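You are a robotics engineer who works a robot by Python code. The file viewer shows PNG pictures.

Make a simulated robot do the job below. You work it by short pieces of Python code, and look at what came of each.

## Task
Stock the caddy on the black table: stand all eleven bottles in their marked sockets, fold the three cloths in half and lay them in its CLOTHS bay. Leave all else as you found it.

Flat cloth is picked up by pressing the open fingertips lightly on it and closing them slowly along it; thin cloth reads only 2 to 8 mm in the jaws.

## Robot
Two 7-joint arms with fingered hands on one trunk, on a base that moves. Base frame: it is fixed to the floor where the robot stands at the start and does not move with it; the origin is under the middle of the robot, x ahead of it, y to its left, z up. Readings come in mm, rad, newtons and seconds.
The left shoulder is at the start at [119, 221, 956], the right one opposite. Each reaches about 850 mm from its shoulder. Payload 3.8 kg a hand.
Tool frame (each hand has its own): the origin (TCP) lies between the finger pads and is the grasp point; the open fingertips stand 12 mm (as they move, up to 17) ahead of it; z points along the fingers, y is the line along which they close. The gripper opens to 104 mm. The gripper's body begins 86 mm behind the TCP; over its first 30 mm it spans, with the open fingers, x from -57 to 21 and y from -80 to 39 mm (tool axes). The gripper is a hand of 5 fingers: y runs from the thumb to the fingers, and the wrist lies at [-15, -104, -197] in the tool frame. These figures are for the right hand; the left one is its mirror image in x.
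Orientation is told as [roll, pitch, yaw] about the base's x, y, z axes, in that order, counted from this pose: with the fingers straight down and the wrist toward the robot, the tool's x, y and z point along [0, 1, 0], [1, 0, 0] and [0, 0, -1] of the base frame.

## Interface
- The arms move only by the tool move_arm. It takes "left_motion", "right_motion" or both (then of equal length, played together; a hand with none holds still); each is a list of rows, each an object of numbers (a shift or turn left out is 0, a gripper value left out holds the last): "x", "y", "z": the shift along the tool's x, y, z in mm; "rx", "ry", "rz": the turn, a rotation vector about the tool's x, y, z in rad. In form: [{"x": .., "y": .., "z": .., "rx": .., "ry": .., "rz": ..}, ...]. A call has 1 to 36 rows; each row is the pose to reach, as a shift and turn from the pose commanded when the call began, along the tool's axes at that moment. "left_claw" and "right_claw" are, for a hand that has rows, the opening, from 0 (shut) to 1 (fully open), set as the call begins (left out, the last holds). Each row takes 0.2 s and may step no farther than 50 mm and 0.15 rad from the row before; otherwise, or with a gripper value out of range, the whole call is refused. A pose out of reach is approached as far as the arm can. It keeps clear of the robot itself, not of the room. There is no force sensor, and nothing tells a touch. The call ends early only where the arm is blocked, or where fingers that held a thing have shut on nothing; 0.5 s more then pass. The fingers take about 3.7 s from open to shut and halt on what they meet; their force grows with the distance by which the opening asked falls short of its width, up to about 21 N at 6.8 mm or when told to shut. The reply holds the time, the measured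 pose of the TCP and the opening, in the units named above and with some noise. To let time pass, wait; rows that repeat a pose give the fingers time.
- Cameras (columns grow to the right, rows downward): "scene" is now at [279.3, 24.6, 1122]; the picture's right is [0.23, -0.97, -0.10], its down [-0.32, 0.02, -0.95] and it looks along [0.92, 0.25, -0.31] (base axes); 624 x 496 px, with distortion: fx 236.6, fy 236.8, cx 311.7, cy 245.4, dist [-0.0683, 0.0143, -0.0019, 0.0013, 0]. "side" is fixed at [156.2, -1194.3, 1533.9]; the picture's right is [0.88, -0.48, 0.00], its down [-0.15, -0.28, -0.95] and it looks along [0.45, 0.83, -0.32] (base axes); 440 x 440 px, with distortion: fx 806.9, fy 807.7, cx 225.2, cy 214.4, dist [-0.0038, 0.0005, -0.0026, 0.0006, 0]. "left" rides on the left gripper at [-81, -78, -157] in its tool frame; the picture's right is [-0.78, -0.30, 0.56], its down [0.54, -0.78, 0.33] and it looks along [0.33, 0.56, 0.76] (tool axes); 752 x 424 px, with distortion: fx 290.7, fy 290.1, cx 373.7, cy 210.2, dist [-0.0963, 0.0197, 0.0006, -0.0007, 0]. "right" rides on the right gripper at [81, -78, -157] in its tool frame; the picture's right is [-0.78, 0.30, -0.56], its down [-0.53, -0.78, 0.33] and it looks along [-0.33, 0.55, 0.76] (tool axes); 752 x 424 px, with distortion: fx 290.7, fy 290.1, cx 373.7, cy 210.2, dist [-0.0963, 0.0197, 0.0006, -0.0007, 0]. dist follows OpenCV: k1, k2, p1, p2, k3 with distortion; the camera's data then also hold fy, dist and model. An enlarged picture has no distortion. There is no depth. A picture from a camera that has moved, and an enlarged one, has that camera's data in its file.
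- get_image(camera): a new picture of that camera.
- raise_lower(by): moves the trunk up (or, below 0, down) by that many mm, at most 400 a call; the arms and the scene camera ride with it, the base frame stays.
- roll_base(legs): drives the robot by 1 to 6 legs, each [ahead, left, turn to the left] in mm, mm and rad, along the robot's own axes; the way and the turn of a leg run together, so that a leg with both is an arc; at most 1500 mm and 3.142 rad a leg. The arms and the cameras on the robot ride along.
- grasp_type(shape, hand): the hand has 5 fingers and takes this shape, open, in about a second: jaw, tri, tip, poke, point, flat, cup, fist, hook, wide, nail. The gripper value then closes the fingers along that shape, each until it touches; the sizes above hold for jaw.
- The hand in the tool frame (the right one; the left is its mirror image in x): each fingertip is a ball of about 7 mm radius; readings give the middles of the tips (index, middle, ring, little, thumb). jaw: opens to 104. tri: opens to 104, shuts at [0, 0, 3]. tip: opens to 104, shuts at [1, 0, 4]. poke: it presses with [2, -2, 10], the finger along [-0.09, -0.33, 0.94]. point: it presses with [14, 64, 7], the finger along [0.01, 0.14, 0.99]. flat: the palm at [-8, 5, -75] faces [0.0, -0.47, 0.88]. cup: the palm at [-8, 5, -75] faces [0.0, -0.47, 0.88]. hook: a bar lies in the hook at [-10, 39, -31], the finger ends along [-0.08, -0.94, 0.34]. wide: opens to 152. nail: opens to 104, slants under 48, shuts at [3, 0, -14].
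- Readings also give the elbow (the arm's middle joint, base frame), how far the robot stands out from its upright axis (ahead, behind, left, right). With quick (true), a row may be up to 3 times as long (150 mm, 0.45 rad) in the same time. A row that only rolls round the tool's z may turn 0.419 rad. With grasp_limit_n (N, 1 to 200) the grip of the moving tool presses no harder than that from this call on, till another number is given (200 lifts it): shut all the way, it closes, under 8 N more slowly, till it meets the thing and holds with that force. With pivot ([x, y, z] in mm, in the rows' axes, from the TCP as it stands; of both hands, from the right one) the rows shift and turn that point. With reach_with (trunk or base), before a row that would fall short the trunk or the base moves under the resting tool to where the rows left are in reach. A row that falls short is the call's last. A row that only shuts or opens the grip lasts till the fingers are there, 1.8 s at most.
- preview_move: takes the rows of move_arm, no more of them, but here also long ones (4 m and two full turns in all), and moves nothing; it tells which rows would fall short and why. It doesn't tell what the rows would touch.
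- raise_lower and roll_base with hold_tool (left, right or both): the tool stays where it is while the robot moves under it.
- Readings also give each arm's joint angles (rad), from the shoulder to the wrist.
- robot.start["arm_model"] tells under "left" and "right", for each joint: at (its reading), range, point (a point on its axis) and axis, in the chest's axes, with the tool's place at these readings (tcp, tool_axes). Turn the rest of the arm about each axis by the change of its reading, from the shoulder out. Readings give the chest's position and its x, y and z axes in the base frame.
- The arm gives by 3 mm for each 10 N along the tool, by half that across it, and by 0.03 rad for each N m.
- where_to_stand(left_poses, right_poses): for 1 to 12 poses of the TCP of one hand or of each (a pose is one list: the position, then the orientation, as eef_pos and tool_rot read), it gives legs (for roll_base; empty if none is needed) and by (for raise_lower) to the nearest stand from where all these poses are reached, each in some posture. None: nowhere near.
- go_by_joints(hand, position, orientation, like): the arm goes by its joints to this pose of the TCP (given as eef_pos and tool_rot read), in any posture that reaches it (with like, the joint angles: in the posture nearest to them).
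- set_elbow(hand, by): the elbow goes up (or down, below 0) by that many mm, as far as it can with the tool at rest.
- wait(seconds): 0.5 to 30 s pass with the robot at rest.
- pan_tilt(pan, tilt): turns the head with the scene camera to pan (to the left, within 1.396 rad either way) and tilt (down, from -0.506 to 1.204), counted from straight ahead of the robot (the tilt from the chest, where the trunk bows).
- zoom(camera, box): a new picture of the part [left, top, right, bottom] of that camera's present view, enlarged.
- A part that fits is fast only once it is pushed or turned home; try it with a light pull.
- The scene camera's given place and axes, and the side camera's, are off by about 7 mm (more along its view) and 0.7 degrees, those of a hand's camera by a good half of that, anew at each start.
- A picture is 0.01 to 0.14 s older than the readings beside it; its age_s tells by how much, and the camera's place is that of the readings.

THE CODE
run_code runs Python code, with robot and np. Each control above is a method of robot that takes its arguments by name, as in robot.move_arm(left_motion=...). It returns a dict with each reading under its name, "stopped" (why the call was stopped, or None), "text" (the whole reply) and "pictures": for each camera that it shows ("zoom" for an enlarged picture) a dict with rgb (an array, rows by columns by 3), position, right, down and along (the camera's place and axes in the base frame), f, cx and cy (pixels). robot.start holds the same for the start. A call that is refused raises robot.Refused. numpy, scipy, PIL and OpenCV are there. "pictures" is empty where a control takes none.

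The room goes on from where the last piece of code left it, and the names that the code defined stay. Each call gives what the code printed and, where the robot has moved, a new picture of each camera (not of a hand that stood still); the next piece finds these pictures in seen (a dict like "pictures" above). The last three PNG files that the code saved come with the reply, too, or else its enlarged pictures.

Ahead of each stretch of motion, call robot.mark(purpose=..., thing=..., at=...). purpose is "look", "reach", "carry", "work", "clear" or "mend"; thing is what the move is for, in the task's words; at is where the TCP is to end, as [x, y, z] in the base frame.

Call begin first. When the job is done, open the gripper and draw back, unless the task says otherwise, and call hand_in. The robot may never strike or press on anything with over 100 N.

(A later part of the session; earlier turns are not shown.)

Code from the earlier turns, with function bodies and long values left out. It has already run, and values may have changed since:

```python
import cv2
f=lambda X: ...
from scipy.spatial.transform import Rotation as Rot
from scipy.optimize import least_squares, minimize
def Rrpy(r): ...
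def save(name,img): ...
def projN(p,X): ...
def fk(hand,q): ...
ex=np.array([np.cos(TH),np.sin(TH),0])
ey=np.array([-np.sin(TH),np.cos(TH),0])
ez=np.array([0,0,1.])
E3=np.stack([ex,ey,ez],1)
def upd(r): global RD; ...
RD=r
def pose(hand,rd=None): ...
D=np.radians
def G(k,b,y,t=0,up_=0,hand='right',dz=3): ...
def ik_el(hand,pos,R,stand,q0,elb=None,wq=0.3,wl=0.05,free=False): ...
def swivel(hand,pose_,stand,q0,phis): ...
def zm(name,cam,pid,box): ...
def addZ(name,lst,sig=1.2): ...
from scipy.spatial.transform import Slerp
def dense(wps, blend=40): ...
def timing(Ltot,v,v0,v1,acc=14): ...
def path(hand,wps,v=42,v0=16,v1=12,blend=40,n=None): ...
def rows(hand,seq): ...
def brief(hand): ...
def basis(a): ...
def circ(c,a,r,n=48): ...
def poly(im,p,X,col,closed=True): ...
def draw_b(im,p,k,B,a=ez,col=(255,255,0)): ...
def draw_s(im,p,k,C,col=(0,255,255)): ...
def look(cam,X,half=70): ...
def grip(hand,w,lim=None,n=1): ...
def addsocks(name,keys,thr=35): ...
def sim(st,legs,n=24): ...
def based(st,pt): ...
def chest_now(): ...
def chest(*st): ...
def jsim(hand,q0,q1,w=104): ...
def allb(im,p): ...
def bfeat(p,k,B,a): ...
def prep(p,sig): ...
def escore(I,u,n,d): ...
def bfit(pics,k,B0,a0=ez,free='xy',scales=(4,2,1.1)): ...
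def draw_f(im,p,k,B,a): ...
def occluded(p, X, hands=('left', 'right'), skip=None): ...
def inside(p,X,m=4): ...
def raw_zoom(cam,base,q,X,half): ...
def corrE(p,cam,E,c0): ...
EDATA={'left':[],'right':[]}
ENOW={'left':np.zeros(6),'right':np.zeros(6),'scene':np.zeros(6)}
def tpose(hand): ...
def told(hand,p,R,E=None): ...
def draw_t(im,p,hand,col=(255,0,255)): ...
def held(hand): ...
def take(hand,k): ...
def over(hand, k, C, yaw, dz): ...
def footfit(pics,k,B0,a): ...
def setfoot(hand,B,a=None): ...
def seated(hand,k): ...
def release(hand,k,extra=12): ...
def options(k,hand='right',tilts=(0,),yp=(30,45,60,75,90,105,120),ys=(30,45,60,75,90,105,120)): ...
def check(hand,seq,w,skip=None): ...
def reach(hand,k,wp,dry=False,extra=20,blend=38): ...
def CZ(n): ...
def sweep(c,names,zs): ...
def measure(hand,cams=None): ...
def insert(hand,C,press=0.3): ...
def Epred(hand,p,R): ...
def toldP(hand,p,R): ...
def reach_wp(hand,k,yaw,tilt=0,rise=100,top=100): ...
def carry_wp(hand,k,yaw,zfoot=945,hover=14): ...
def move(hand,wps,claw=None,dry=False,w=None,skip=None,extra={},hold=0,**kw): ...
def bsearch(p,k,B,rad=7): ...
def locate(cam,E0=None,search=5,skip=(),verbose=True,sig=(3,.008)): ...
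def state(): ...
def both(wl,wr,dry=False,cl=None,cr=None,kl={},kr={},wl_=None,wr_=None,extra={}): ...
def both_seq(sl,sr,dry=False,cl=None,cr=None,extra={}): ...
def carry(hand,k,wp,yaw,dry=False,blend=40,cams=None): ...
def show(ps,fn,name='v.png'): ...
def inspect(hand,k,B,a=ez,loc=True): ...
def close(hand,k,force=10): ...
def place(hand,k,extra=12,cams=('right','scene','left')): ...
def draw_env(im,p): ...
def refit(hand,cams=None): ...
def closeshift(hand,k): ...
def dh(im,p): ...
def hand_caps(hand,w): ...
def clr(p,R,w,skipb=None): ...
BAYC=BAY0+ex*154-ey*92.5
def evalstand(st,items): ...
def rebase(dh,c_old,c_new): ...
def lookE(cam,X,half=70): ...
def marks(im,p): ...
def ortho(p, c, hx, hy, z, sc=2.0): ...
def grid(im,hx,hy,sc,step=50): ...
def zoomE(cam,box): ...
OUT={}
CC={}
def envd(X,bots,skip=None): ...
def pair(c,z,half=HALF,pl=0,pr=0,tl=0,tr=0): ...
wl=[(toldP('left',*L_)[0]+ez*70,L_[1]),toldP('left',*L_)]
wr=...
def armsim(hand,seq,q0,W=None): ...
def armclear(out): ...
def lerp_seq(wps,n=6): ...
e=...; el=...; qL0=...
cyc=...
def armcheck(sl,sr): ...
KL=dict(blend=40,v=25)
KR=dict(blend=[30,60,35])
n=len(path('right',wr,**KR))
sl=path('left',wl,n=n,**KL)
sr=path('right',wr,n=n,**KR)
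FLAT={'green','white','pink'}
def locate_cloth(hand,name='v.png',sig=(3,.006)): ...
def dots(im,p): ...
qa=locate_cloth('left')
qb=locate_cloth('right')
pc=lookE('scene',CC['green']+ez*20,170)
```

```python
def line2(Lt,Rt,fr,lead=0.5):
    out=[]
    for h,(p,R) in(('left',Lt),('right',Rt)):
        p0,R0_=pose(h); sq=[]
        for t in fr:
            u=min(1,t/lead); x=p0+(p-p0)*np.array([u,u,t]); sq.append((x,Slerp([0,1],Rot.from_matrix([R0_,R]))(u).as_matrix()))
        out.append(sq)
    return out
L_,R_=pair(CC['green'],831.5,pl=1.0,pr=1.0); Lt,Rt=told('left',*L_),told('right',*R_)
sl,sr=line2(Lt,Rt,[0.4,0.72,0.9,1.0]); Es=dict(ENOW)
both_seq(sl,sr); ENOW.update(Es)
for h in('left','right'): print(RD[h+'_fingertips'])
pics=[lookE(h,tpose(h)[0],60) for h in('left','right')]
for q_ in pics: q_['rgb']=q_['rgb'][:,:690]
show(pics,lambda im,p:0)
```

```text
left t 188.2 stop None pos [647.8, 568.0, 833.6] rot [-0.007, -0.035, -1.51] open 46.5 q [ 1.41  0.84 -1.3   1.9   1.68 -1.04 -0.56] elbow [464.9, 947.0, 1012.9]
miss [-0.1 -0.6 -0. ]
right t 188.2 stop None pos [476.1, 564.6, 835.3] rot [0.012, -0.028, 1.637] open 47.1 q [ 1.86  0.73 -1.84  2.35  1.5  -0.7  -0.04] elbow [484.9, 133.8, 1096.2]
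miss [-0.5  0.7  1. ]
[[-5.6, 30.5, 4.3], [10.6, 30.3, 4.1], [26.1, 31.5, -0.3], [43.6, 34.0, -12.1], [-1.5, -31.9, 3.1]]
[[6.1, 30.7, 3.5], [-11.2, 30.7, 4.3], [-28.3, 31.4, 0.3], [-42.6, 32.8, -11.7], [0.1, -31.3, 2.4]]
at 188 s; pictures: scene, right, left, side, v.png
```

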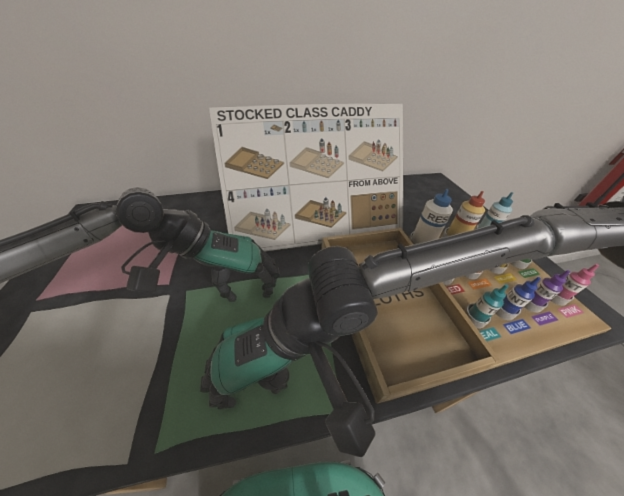

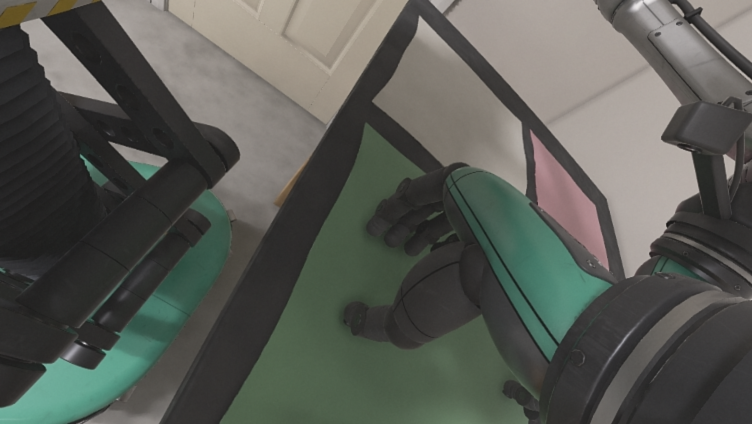

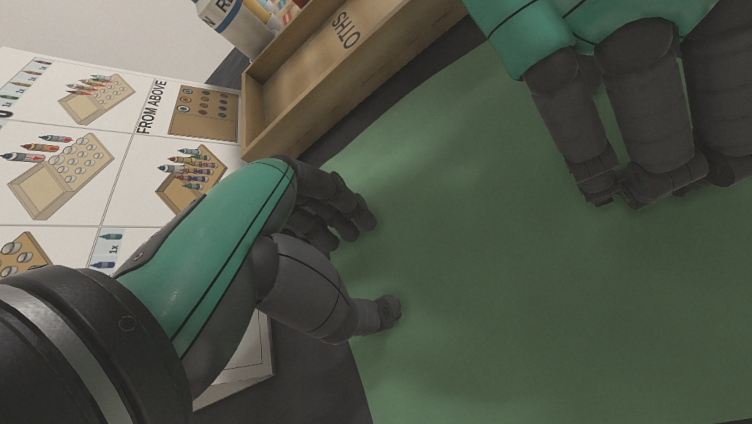

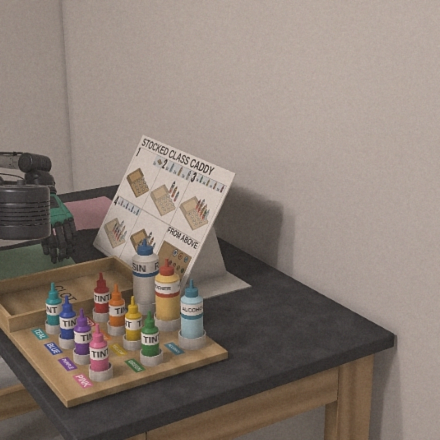

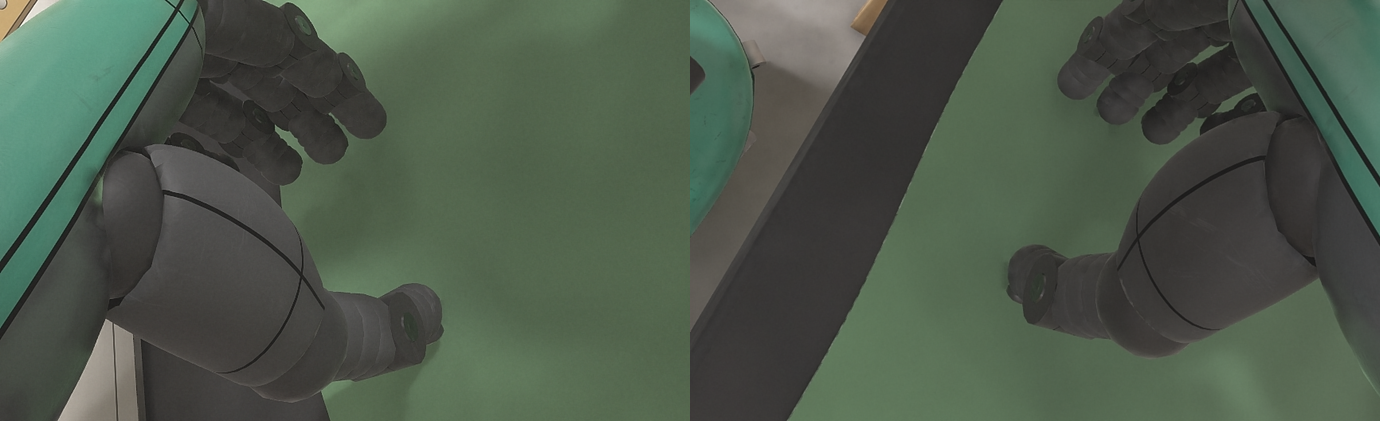

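```python
robot.mark(purpose='work',thing='green cloth (pinch on its middle line)',at=pair(CC['green'],830)[1][0].tolist())
z0={h:RD[h+'_eef_pos'][2] for h in('left','right')}
upd(robot.move_arm(left_motion=[dict(z=3.0)],right_motion=[dict(z=1.5)]))
for h in z0: brief(h); print('went',round(z0[h]-RD[h+'_eef_pos'][2],1),RD[h+'_fingertips'])
```

```text
left t 188.8 stop None pos [647.2, 568.1, 831.0] rot [-0.007, -0.035, -1.51] open 46.5 q [ 1.4   0.84 -1.3   1.9   1.67 -1.04 -0.56] elbow [465.1, 947.0, 1012.1]
went 2.6 [[-5.6, 30.5, 4.3], [10.6, 30.3, 4.1], [26.1, 31.5, -0.3], [43.6, 34.0, -12.1], [-1.3, -31.3, 3.0]]
right t 188.8 stop None pos [476.2, 564.5, 835.1] rot [0.012, -0.026, 1.637] open 47.4 q [ 1.86  0.73 -1.84  2.35  1.5  -0.7  -0.04] elbow [484.9, 133.8, 1096.2]
went 0.2 [[6.1, 30.7, 3.5], [-11.2, 30.7, 4.3], [-28.3, 31.4, 0.3], [-42.6, 32.8, -11.7], [0.1, -31.3, 2.4]]
at 189 s; pictures: scene, side
```

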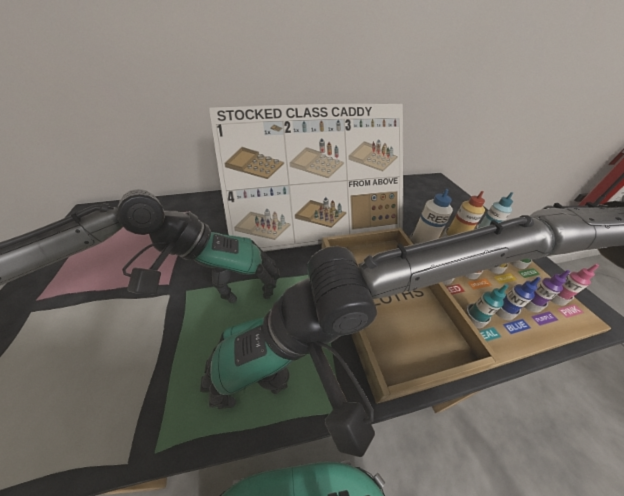

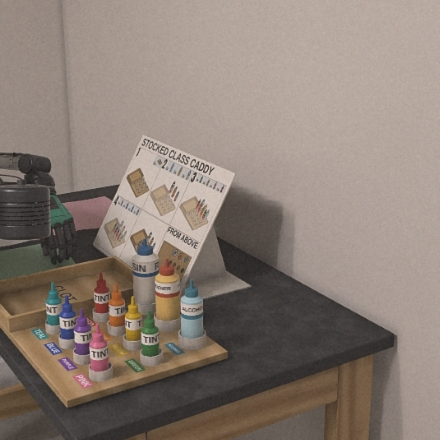

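```python
upd(robot.move_arm(left_motion=[dict(z=1.8)]*11,right_motion=[dict(z=0.)]*11,left_claw=0.0,right_claw=0.0,grasp_limit_n=20))
for h in z0: brief(h); print(RD[h+'_fingertips'])
def handviews(half=70,name='v.png'):
    pics=[lookE(h,tpose(h)[0],half) for h in('left','right')]
    for q_ in pics: q_['rgb']=q_['rgb'][:,30:720]
    show(pics,lambda im,p:0,name)
handviews()
```

```text
left t 192.1 stop stopped in row 11 (left hand): the held thing left the tool; the commanded pose is now the measured one pos [647.0, 567.6, 829.0] rot [-0.007, -0.035, -1.51] open 0.0 q [ 1.4   0.84 -1.3   1.9   1.67 -1.03 -0.56] elbow [464.0, 947.1, 1011.1]
[[-7.4, -2.0, 2.2], [10.3, -4.0, 2.7], [26.5, -0.9, 1.1], [42.5, 2.4, -12.3], [-0.7, -8.0, 0.9]]
right t 192.1 stop stopped in row 11 (left hand): the held thing left the tool; the commanded pose is now the measured one pos [476.4, 563.2, 835.0] rot [0.012, -0.028, 1.637] open 0.0 q [ 1.86  0.73 -1.84  2.35  1.5  -0.7  -0.05] elbow [483.9, 133.0, 1095.1]
[[4.7, -2.3, 1.7], [-11.1, -3.5, 2.3], [-28.3, 0.3, -0.4], [-42.9, 0.4, -11.7], [0.0, -16.4, 2.3]]
at 192 s; pictures: scene, right, left, side, v.png
```

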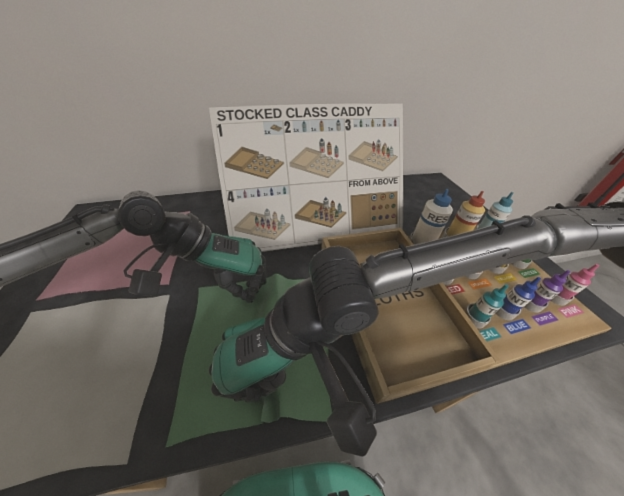

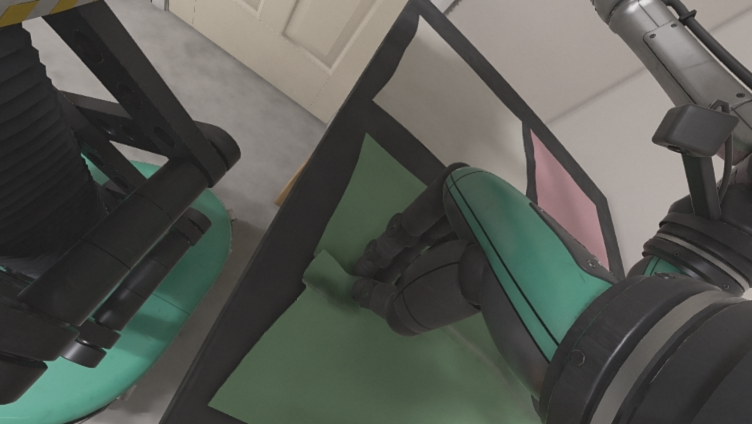

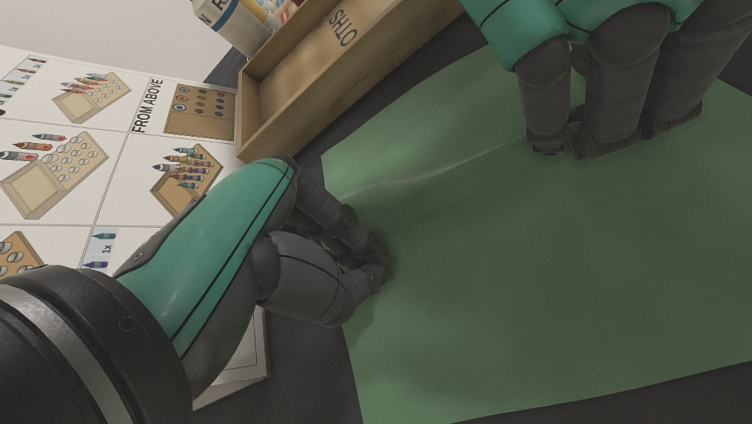

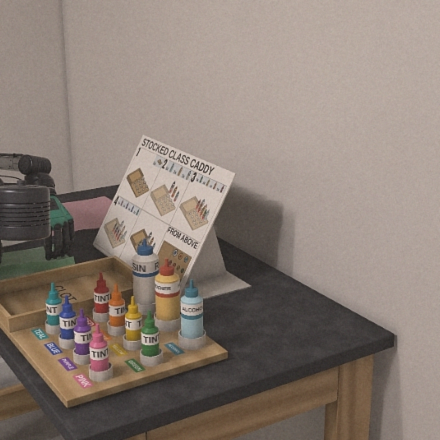

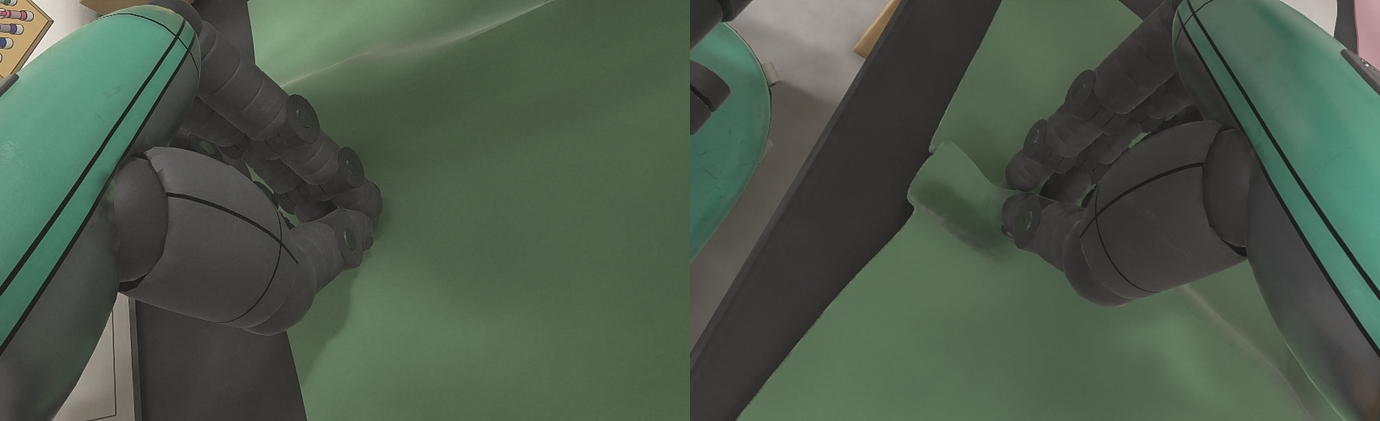

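```python
print(RD['text'][:400])
pc=lookE('scene',CC['green']+ez*10,160); show([pc],lambda im,p:(poly(im,p,OUT['green'],(0,255,255))),'w.png')
pl_=zoomE('left',[300,30,752,424]); pr_=zoomE('right',[180,110,560,424])
save('v.png',np.hstack([grid(ortho(p,CC['green'],150,150,821,1.5),150,150,1.5) for p in (pl_,pc,pr_)]))
pz=lookE('scene',tpose('left')[0],60); pz2=lookE('left',tpose('right')[0],55); pz2['rgb']=pz2['rgb'][:,30:720]; show([pz,pz2],lambda im,p:0,'x.png')
for h in('left','right'): print(h,np.round(E3.T@(tpose(h)[0]-CC['green']),1))
```

```text
time_s: 192.1
left_eef_pos: [647.0, 567.6, 829.0]
left_tool_rot: [-0.007, -0.035, -1.51]
left_opening: 0.0
left_shape: jaw
left_fingertips: [[-7.4, -2.0, 2.2], [10.3, -4.0, 2.7], [26.5, -0.9, 1.1], [42.5, 2.4, -12.3], [-0.7, -8.0, 0.9]]
left_joint angles: [1.4, 0.836, -1.302, 1.897, 1.669, -1.035, -0.56]
left_elbow: [464.0, 947.1, 1011.1]
right_eef_pos: [476.4, 563.2, 835.0]
right_tool_rot: [0.012
left [83.  -1.   6.4]
right [-84.2  -0.7  11.7]
at 192 s; pictures: w.png, v.png, x.png
```

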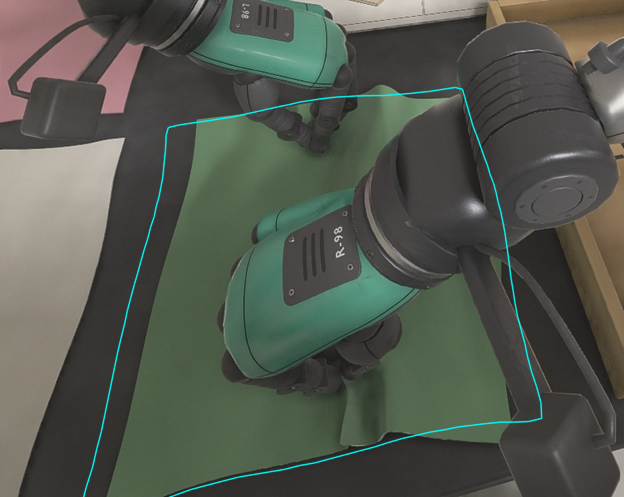

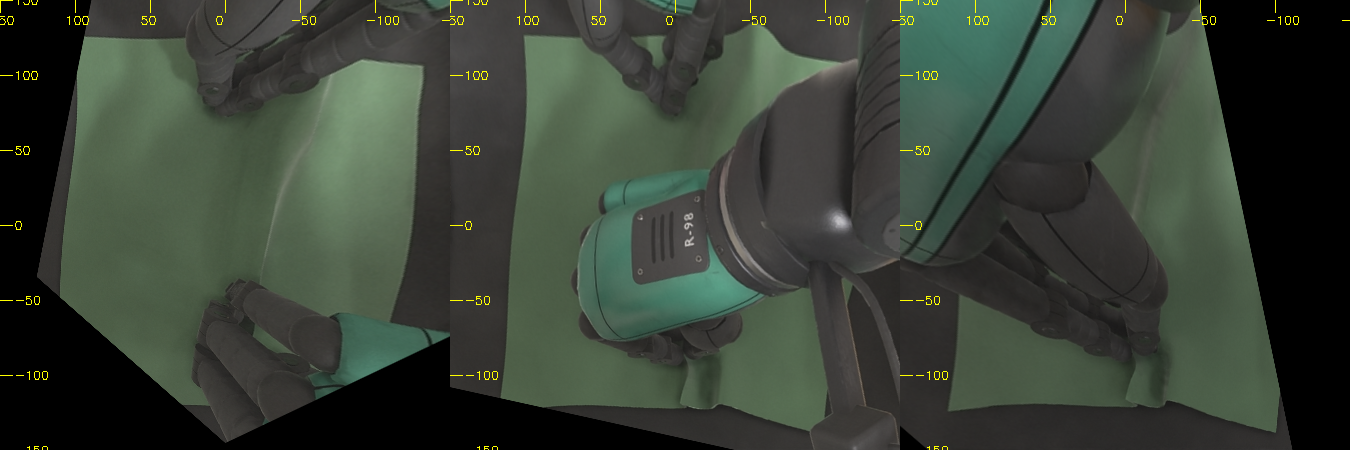

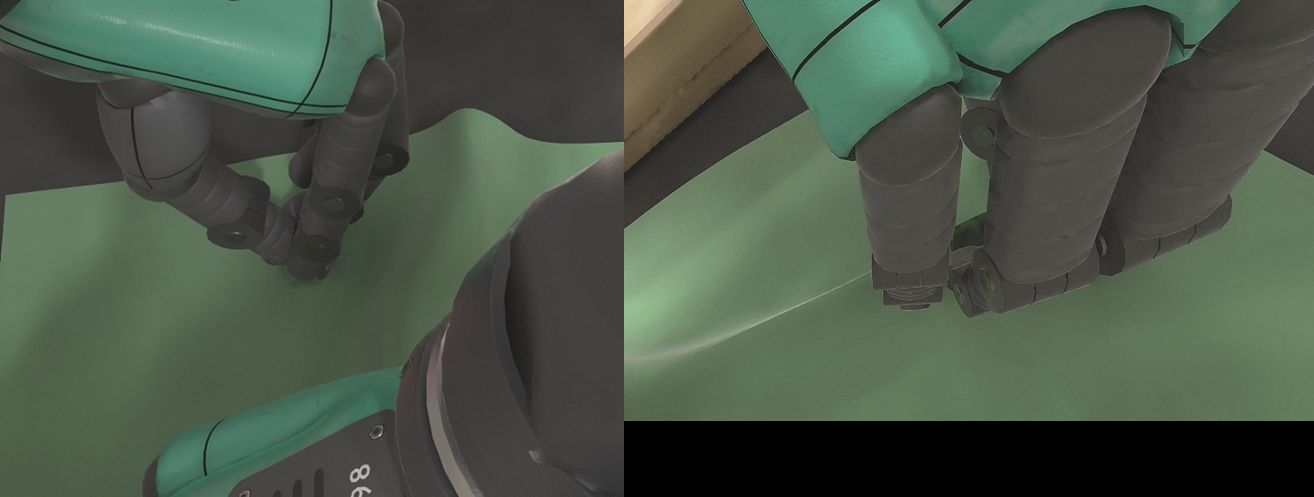

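```python
ENOW['left'][3:]=[0.005,-0.004,0.0]; EDATA['left'][-1]['E'][3:]=ENOW['left'][3:]
def level(h,z):
    p0,R=pose(h); L_,R_=pair(CC['green'],830); Rt=told(h,*(L_ if h=='left' else R_))[1]; return (np.array([p0[0],p0[1],z]),Rt)
robot.mark(purpose='mend',thing='green cloth (smooth the missed pinch)',at=pose('right')[0].tolist())
Es={k:v.copy() for k,v in ENOW.items()}
both_seq([level('left',829.0)]*11,[level('right',833.3)]*11,cl=54/104,cr=54/104); ENOW.update(Es)
for h in z0: print(RD[h+'_fingertips'])
def clothviews(c,z=821):
    pc=lookE('scene',c+ez*10,165); pl_=zoomE('left',[280,30,752,424]); pr_=zoomE('right',[150,90,580,424])
    save('v.png',np.hstack([grid(ortho(p,c,150,150,z,1.5),150,150,1.5) for p in (pl_,pc,pr_)])); return pl_,pc,pr_
vs=clothviews(CC['green'])
```

```text
left t 194.8 stop None pos [647.1, 567.7, 829.7] rot [0.0, -0.011, -1.51] open 53.0 q [ 1.41  0.83 -1.31  1.9   1.65 -1.05 -0.54] elbow [467.1, 945.0, 1013.0]
miss [0.1 0.1 0.7]
right t 194.8 stop None pos [476.0, 564.6, 834.9] rot [0.005, -0.014, 1.639] open 54.9 q [ 1.87  0.72 -1.84  2.35  1.49 -0.72 -0.03] elbow [485.9, 135.9, 1097.1]
miss [-0.4  1.4  1.6]
[[-6.5, 32.9, 2.7], [11.7, 32.4, 3.6], [27.8, 35.7, -0.3], [42.4, 36.4, -12.2], [-0.1, -35.2, 3.3]]
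[[5.6, 34.1, 3.8], [-10.7, 35.1, 4.2], [-28.2, 34.7, 0.4], [-43.6, 37.4, -12.1], [-0.1, -36.4, 3.2]]
at 195 s; pictures: scene, right, left, side, v.png
```

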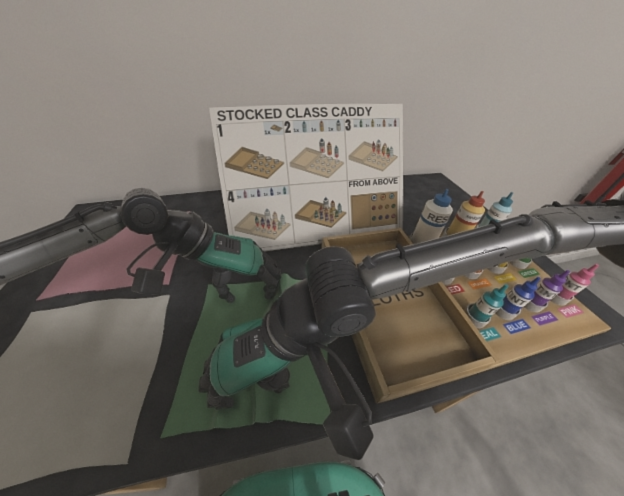

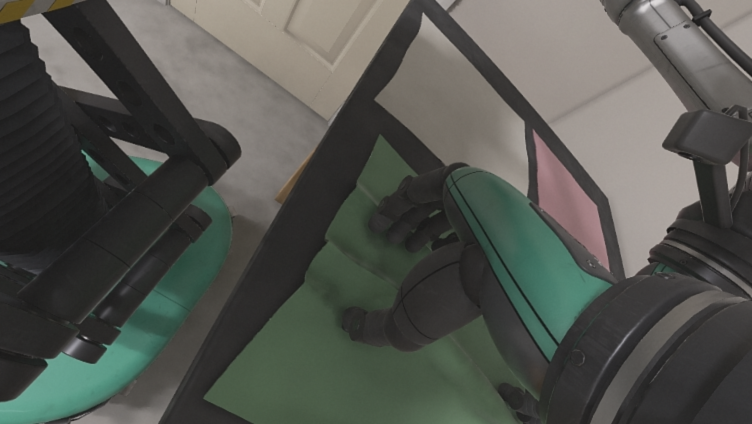

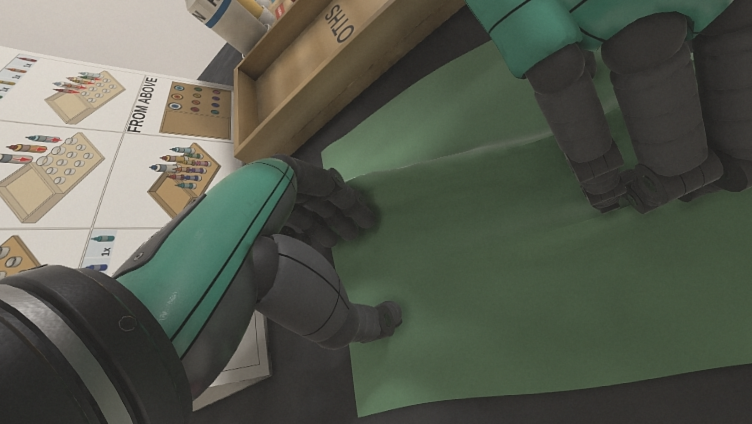

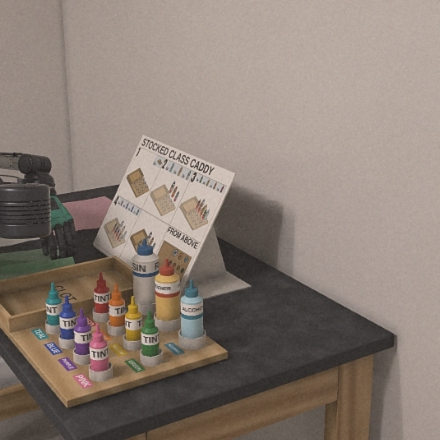

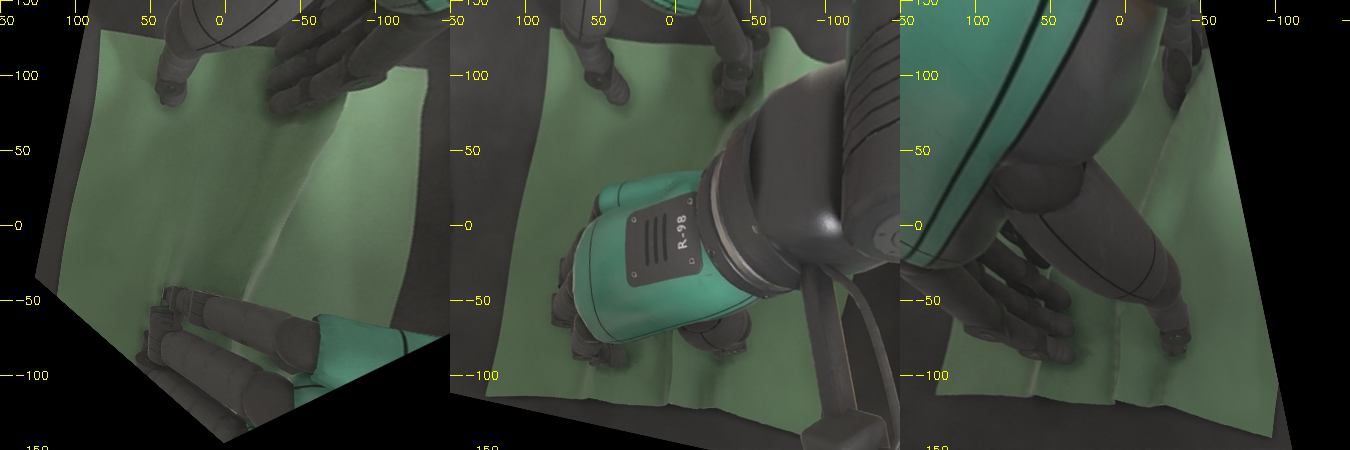

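```python
pL,RL=pose('left'); pR,RR=pose('right'); RRp=RR@Rot.from_euler('x',D(3)).as_matrix()
zl=828.0; zr=834.9
sl=[(np.array([pL[0],pL[1],zl])+ey*d_,RL) for d_ in (0,7,16,25,33,37)]+[(np.array([pL[0],pL[1],zl+12])+ey*37,RL),(np.array([pL[0],pL[1],zl+22])+ey*20,RL),(np.array([pL[0],pL[1],zl+24])+ey*0,RL)]
sr=[(np.array([pR[0],pR[1],zr])+ey*d_,RRp) for d_ in (0,3,8,13,17,19)]+[(np.array([pR[0],pR[1],zr+12])+ey*19,RRp),(np.array([pR[0],pR[1],zr+21])+ey*14,RR),(np.array([pR[0],pR[1],zr+22])+ey*8,RR)]
print(RRp[:,1]-RR[:,1])
robot.mark(purpose='mend',thing='green cloth (pull it flat)',at=sr[-1][0].tolist())
both_seq(sl,sr); ENOW.update({k:v.copy() for k,v in Es.items()})
vs=clothviews(CC['green'])
```

```text
[-0.    -0.001 -0.052]
left t 197.1 stop None pos [647.2, 567.4, 851.3] rot [-0.002, -0.007, -1.511] open 53.9 q [ 1.43  0.82 -1.27  1.91  1.66 -1.1  -0.51] elbow [470.0, 944.0, 1017.1]
miss [ 0.1 -0.3 -0.7]
right t 197.1 stop None pos [476.3, 572.4, 855.1] rot [0.006, -0.011, 1.641] open 54.9 q [ 1.89  0.7  -1.78  2.35  1.54 -0.76 -0.01] elbow [490.0, 142.1, 1103.9]
miss [ 0.8 -0.2 -1.8]
at 197 s; pictures: scene, right, left, side, v.png
```

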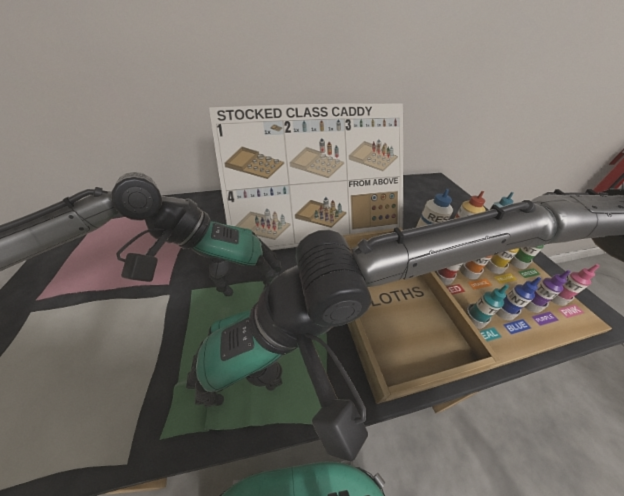

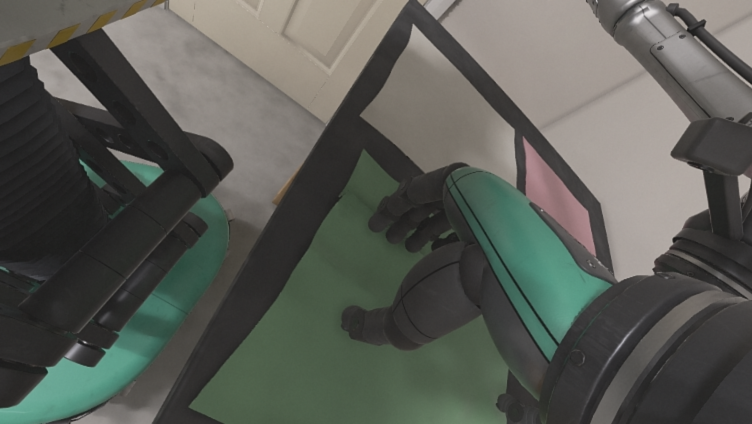

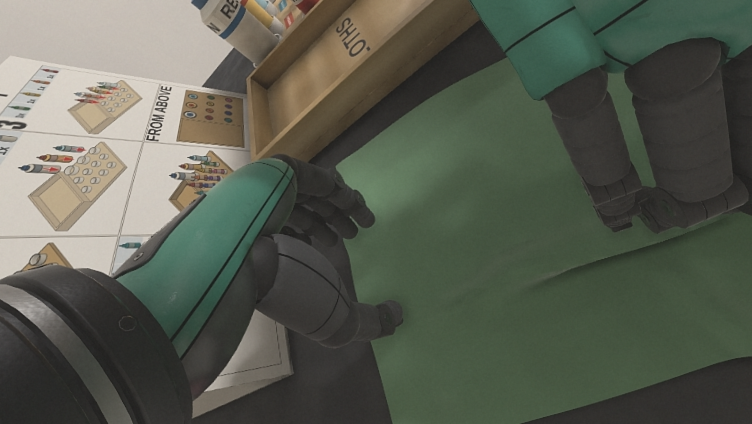

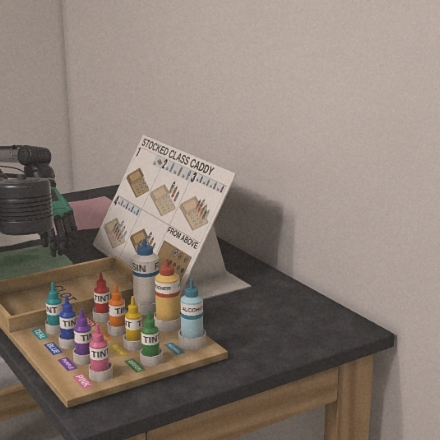

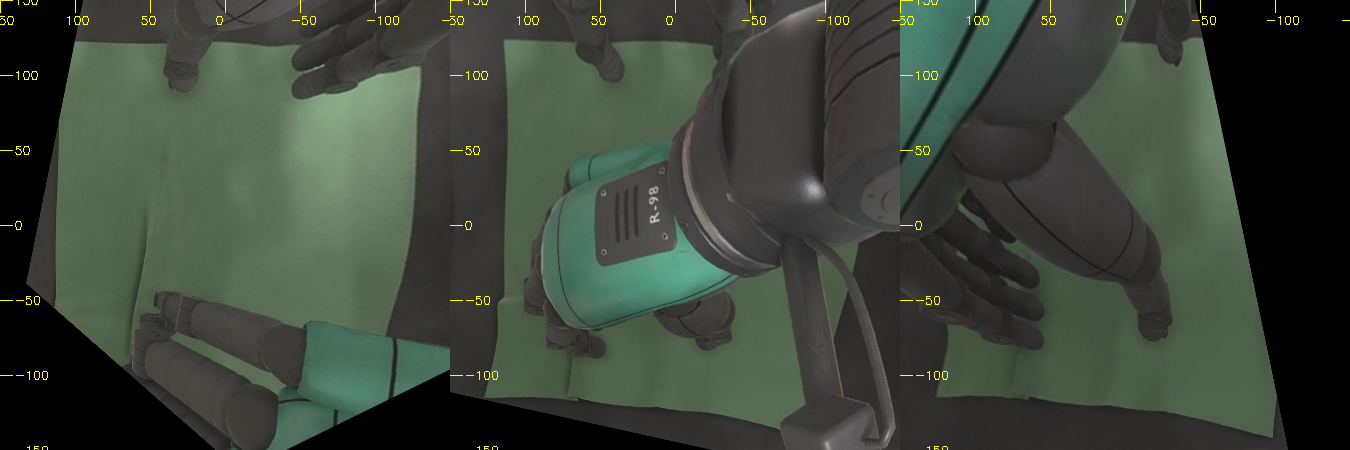

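```python
import inspect
print(ENOW, Es); brief('left'); brief('right'); print(RD['left_fingertips'],RD['right_fingertips'])
ps=clothviews(CC['green'])
s=robot.get_image(camera='scene')['pictures']['scene']; save('s.png',s['rgb'])
s=robot.get_image(camera='side')['pictures']['side']; save('s2.png',s['rgb'])
```

```text
{'left': array([ 1.582, -1.092, -2.111,  0.005, -0.004,  0.   ]), 'right': array([ 5.25 , -6.96 , -2.836, -0.013, -0.01 , -0.005]), 'scene': array([0., 0., 0., 0., 0., 0.]), 'side': array([0., 0., 0., 0., 0., 0.])} {'left': array([ 1.582, -1.092, -2.111,  0.005, -0.004,  0.   ]), 'right': array([ 5.25 , -6.96 , -2.836, -0.013, -0.01 , -0.005]), 'scene': array([0., 0., 0., 0., 0., 0.]), 'side': array([0., 0., 0., 0., 0., 0.])}
left t 197.1 stop None pos [647.2, 567.4, 851.3] rot [-0.002, -0.007, -1.511] open 53.9 q [ 1.43  0.82 -1.27  1.91  1.66 -1.1  -0.51] elbow [470.0, 944.0, 1017.1]
right t 197.1 stop None pos [476.3, 572.4, 855.1] rot [0.006, -0.011, 1.641] open 54.9 q [ 1.89  0.7  -1.78  2.35  1.54 -0.76 -0.01] elbow [490.0, 142.1, 1103.9]
[[-6.5, 32.9, 2.7], [10.6, 34.2, 3.5], [27.8, 35.7, -0.3], [42.4, 36.4, -12.2], [-0.1, -35.2, 3.3]] [[5.6, 34.1, 3.8], [-10.9, 34.0, 3.3], [-28.2, 34.7, 0.4], [-43.6, 37.4, -12.1], [0.1, -35.5, 2.5]]
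at 197 s; pictures: v.png, s.png, s2.png
```

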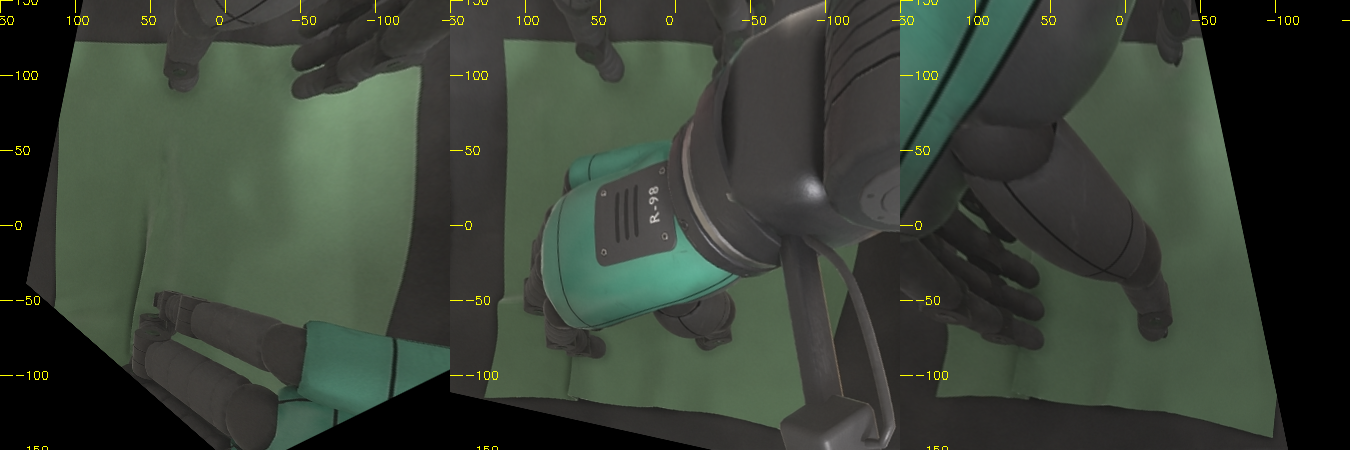

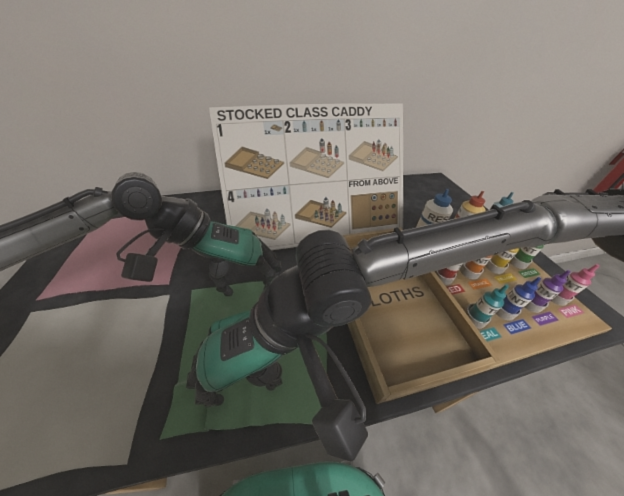

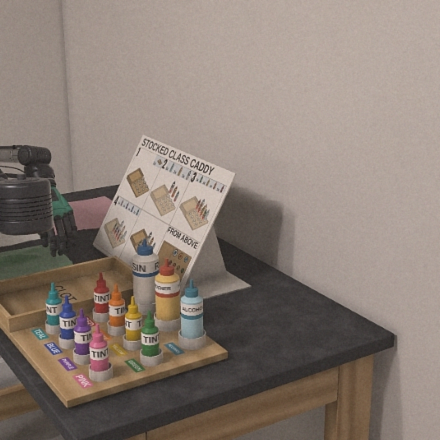

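```python
c=CC['green'][:2]
def tgt(h,a,b,z,pitch=-0.018,roll=None):
    X=np.array([c[0],c[1],0.])+ex*a+ey*b; E=Es[h]
    p=X-E[:3]; p[2]=z
    r=np.array(RD[h+'_tool_rot'],float); r[1]=pitch
    if roll is not None: r[0]=roll
    return p,Rrpy(r)
Lt=tgt('left',84,-7,827.0); Rt=tgt('right',-84,16,831.2)
sl,sr=line2(Lt,Rt,[0.3,0.6,0.8,0.93,1.0],lead=0.6)
print([np.round(p,1) for p,R in sl],[np.round(p,1) for p,R in sr])
robot.mark(purpose='reach',thing='green cloth',at=[float(v) for v in Lt[0]])
both_seq(sl,sr,cl=47/104,cr=47/104); ENOW.update({k:v.copy() for k,v in Es.items()})
print(RD['left_fingertips'],RD['right_fingertips'])
ps=clothviews(CC['green'])
```

```text
[array([647.8, 564.5, 844. ]), array([648.4, 561.6, 836.7]), array([648.4, 561.6, 831.9]), array([648.4, 561.6, 828.7]), array([648.4, 561.6, 827. ])] [array([475.9, 576.1, 847.9]), array([475.6, 579.9, 840.8]), array([475.6, 579.9, 836. ]), array([475.6, 579.9, 832.9]), array([475.6, 579.9, 831.2])]
left t 198.4 stop None pos [648.3, 561.3, 829.8] rot [0.0, -0.016, -1.51] open 47.1 q [ 1.42  0.81 -1.31  1.89  1.64 -1.05 -0.53] elbow [470.9, 940.9, 1011.3]
miss [-0.1 -0.3  2.8]
right t 198.4 stop None pos [475.0, 579.5, 834.3] rot [0.011, -0.019, 1.639] open 47.4 q [ 1.86  0.66 -1.83  2.33  1.47 -0.71  0.02] elbow [496.1, 150.0, 1095.8]
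miss [-0.6 -0.4  3.1]
[[-6.1, 31.2, 4.0], [10.9, 30.7, 4.4], [27.2, 31.2, -0.6], [42.3, 34.3, -12.5], [-0.4, -31.6, 3.4]] [[5.8, 29.5, 3.9], [-11.0, 30.1, 3.6], [-26.7, 30.7, 0.0], [-42.6, 32.5, -12.1], [-0.9, -31.2, 3.1]]
at 198 s; pictures: scene, right, left, side, v.png
```

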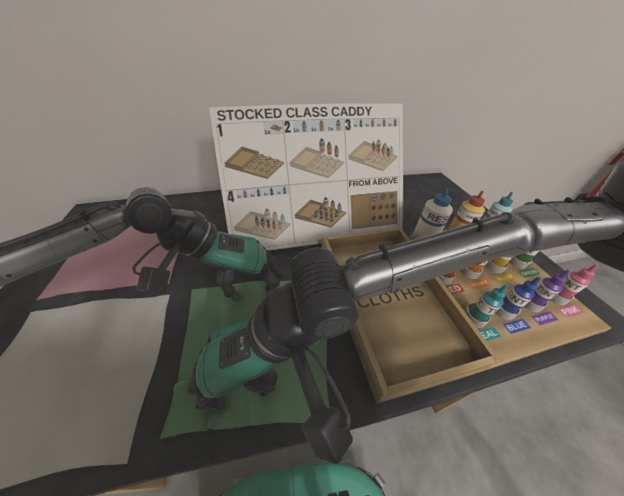

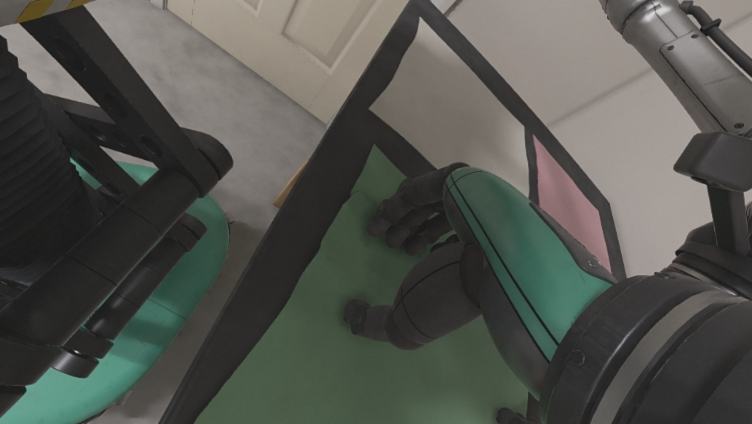

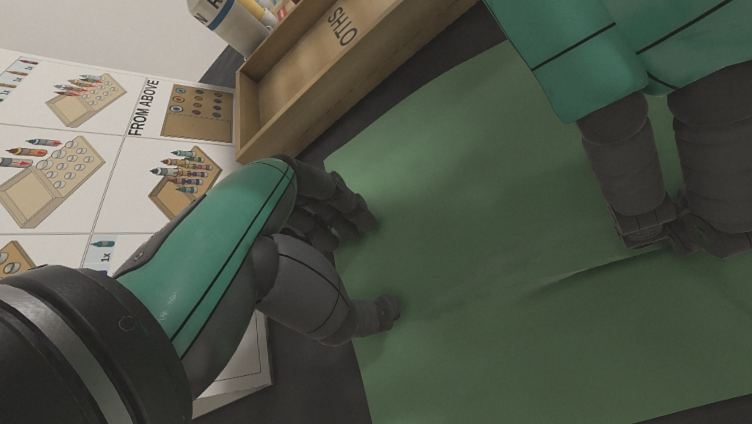

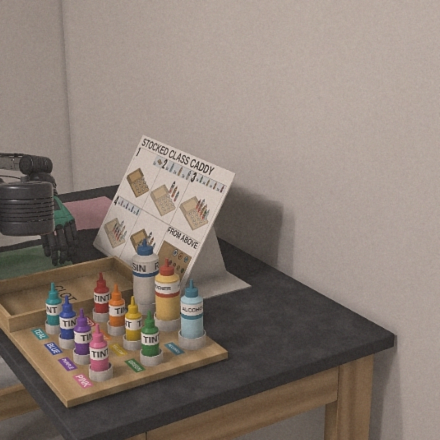

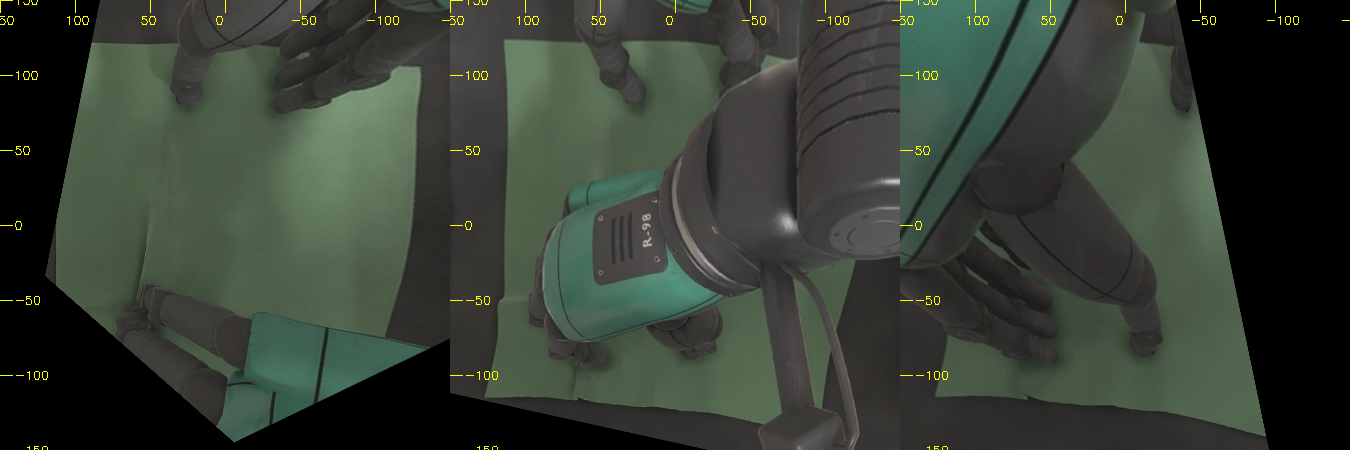

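```python
robot.mark(purpose='work',thing='green cloth',at=[float(v) for v in Lt[0]])
rw=[dict(z=float(z)) for z in [0.3,0.5,0.7,0.9,1.1,1.3,1.5,1.5,1.5,1.5]]
upd(robot.move_arm(left_motion=rw,right_motion=rw,left_claw=0.,right_claw=0.))
brief('left');brief('right');print(RD['left_fingertips'],RD['right_fingertips']); print(RD['text'][:300])
ps=clothviews(CC['green'])
```

```text
left t 202.4 stop None pos [648.0, 560.9, 829.7] rot [-0.002, -0.021, -1.51] open 0.0 q [ 1.41  0.81 -1.31  1.89  1.65 -1.04 -0.53] elbow [470.1, 941.0, 1009.8]
right t 202.4 stop None pos [475.3, 580.6, 833.5] rot [0.009, -0.026, 1.637] open 1.9 q [ 1.86  0.66 -1.83  2.33  1.46 -0.7   0.02] elbow [496.0, 149.8, 1093.8]
[[-5.4, 8.7, 3.9], [12.3, -4.8, 1.8], [26.5, 0.4, 1.5], [42.1, 1.2, -12.5], [-3.2, -0.6, -1.5]] [[6.1, 9.9, 3.0], [-11.1, -7.0, 1.5], [-28.1, 0.0, 0.4], [-43.0, 2.1, -11.7], [1.2, 3.8, -3.3]]
time_s: 202.4
left_eef_pos: [648.0, 560.9, 829.7]
left_tool_rot: [-0.002, -0.021, -1.51]
left_opening: 0.0
left_shape: jaw
left_fingertips: [[-5.4, 8.7, 3.9], [12.3, -4.8, 1.8], [26.5, 0.4, 1.5], [42.1, 1.2, -12.5], [-3.2, -0.6, -1.5]]
left_joint angles: [1.412, 0.808, -1.309, 1.887, 1.646, -1.045,
at 202 s; pictures: scene, right, left, side, v.png
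```

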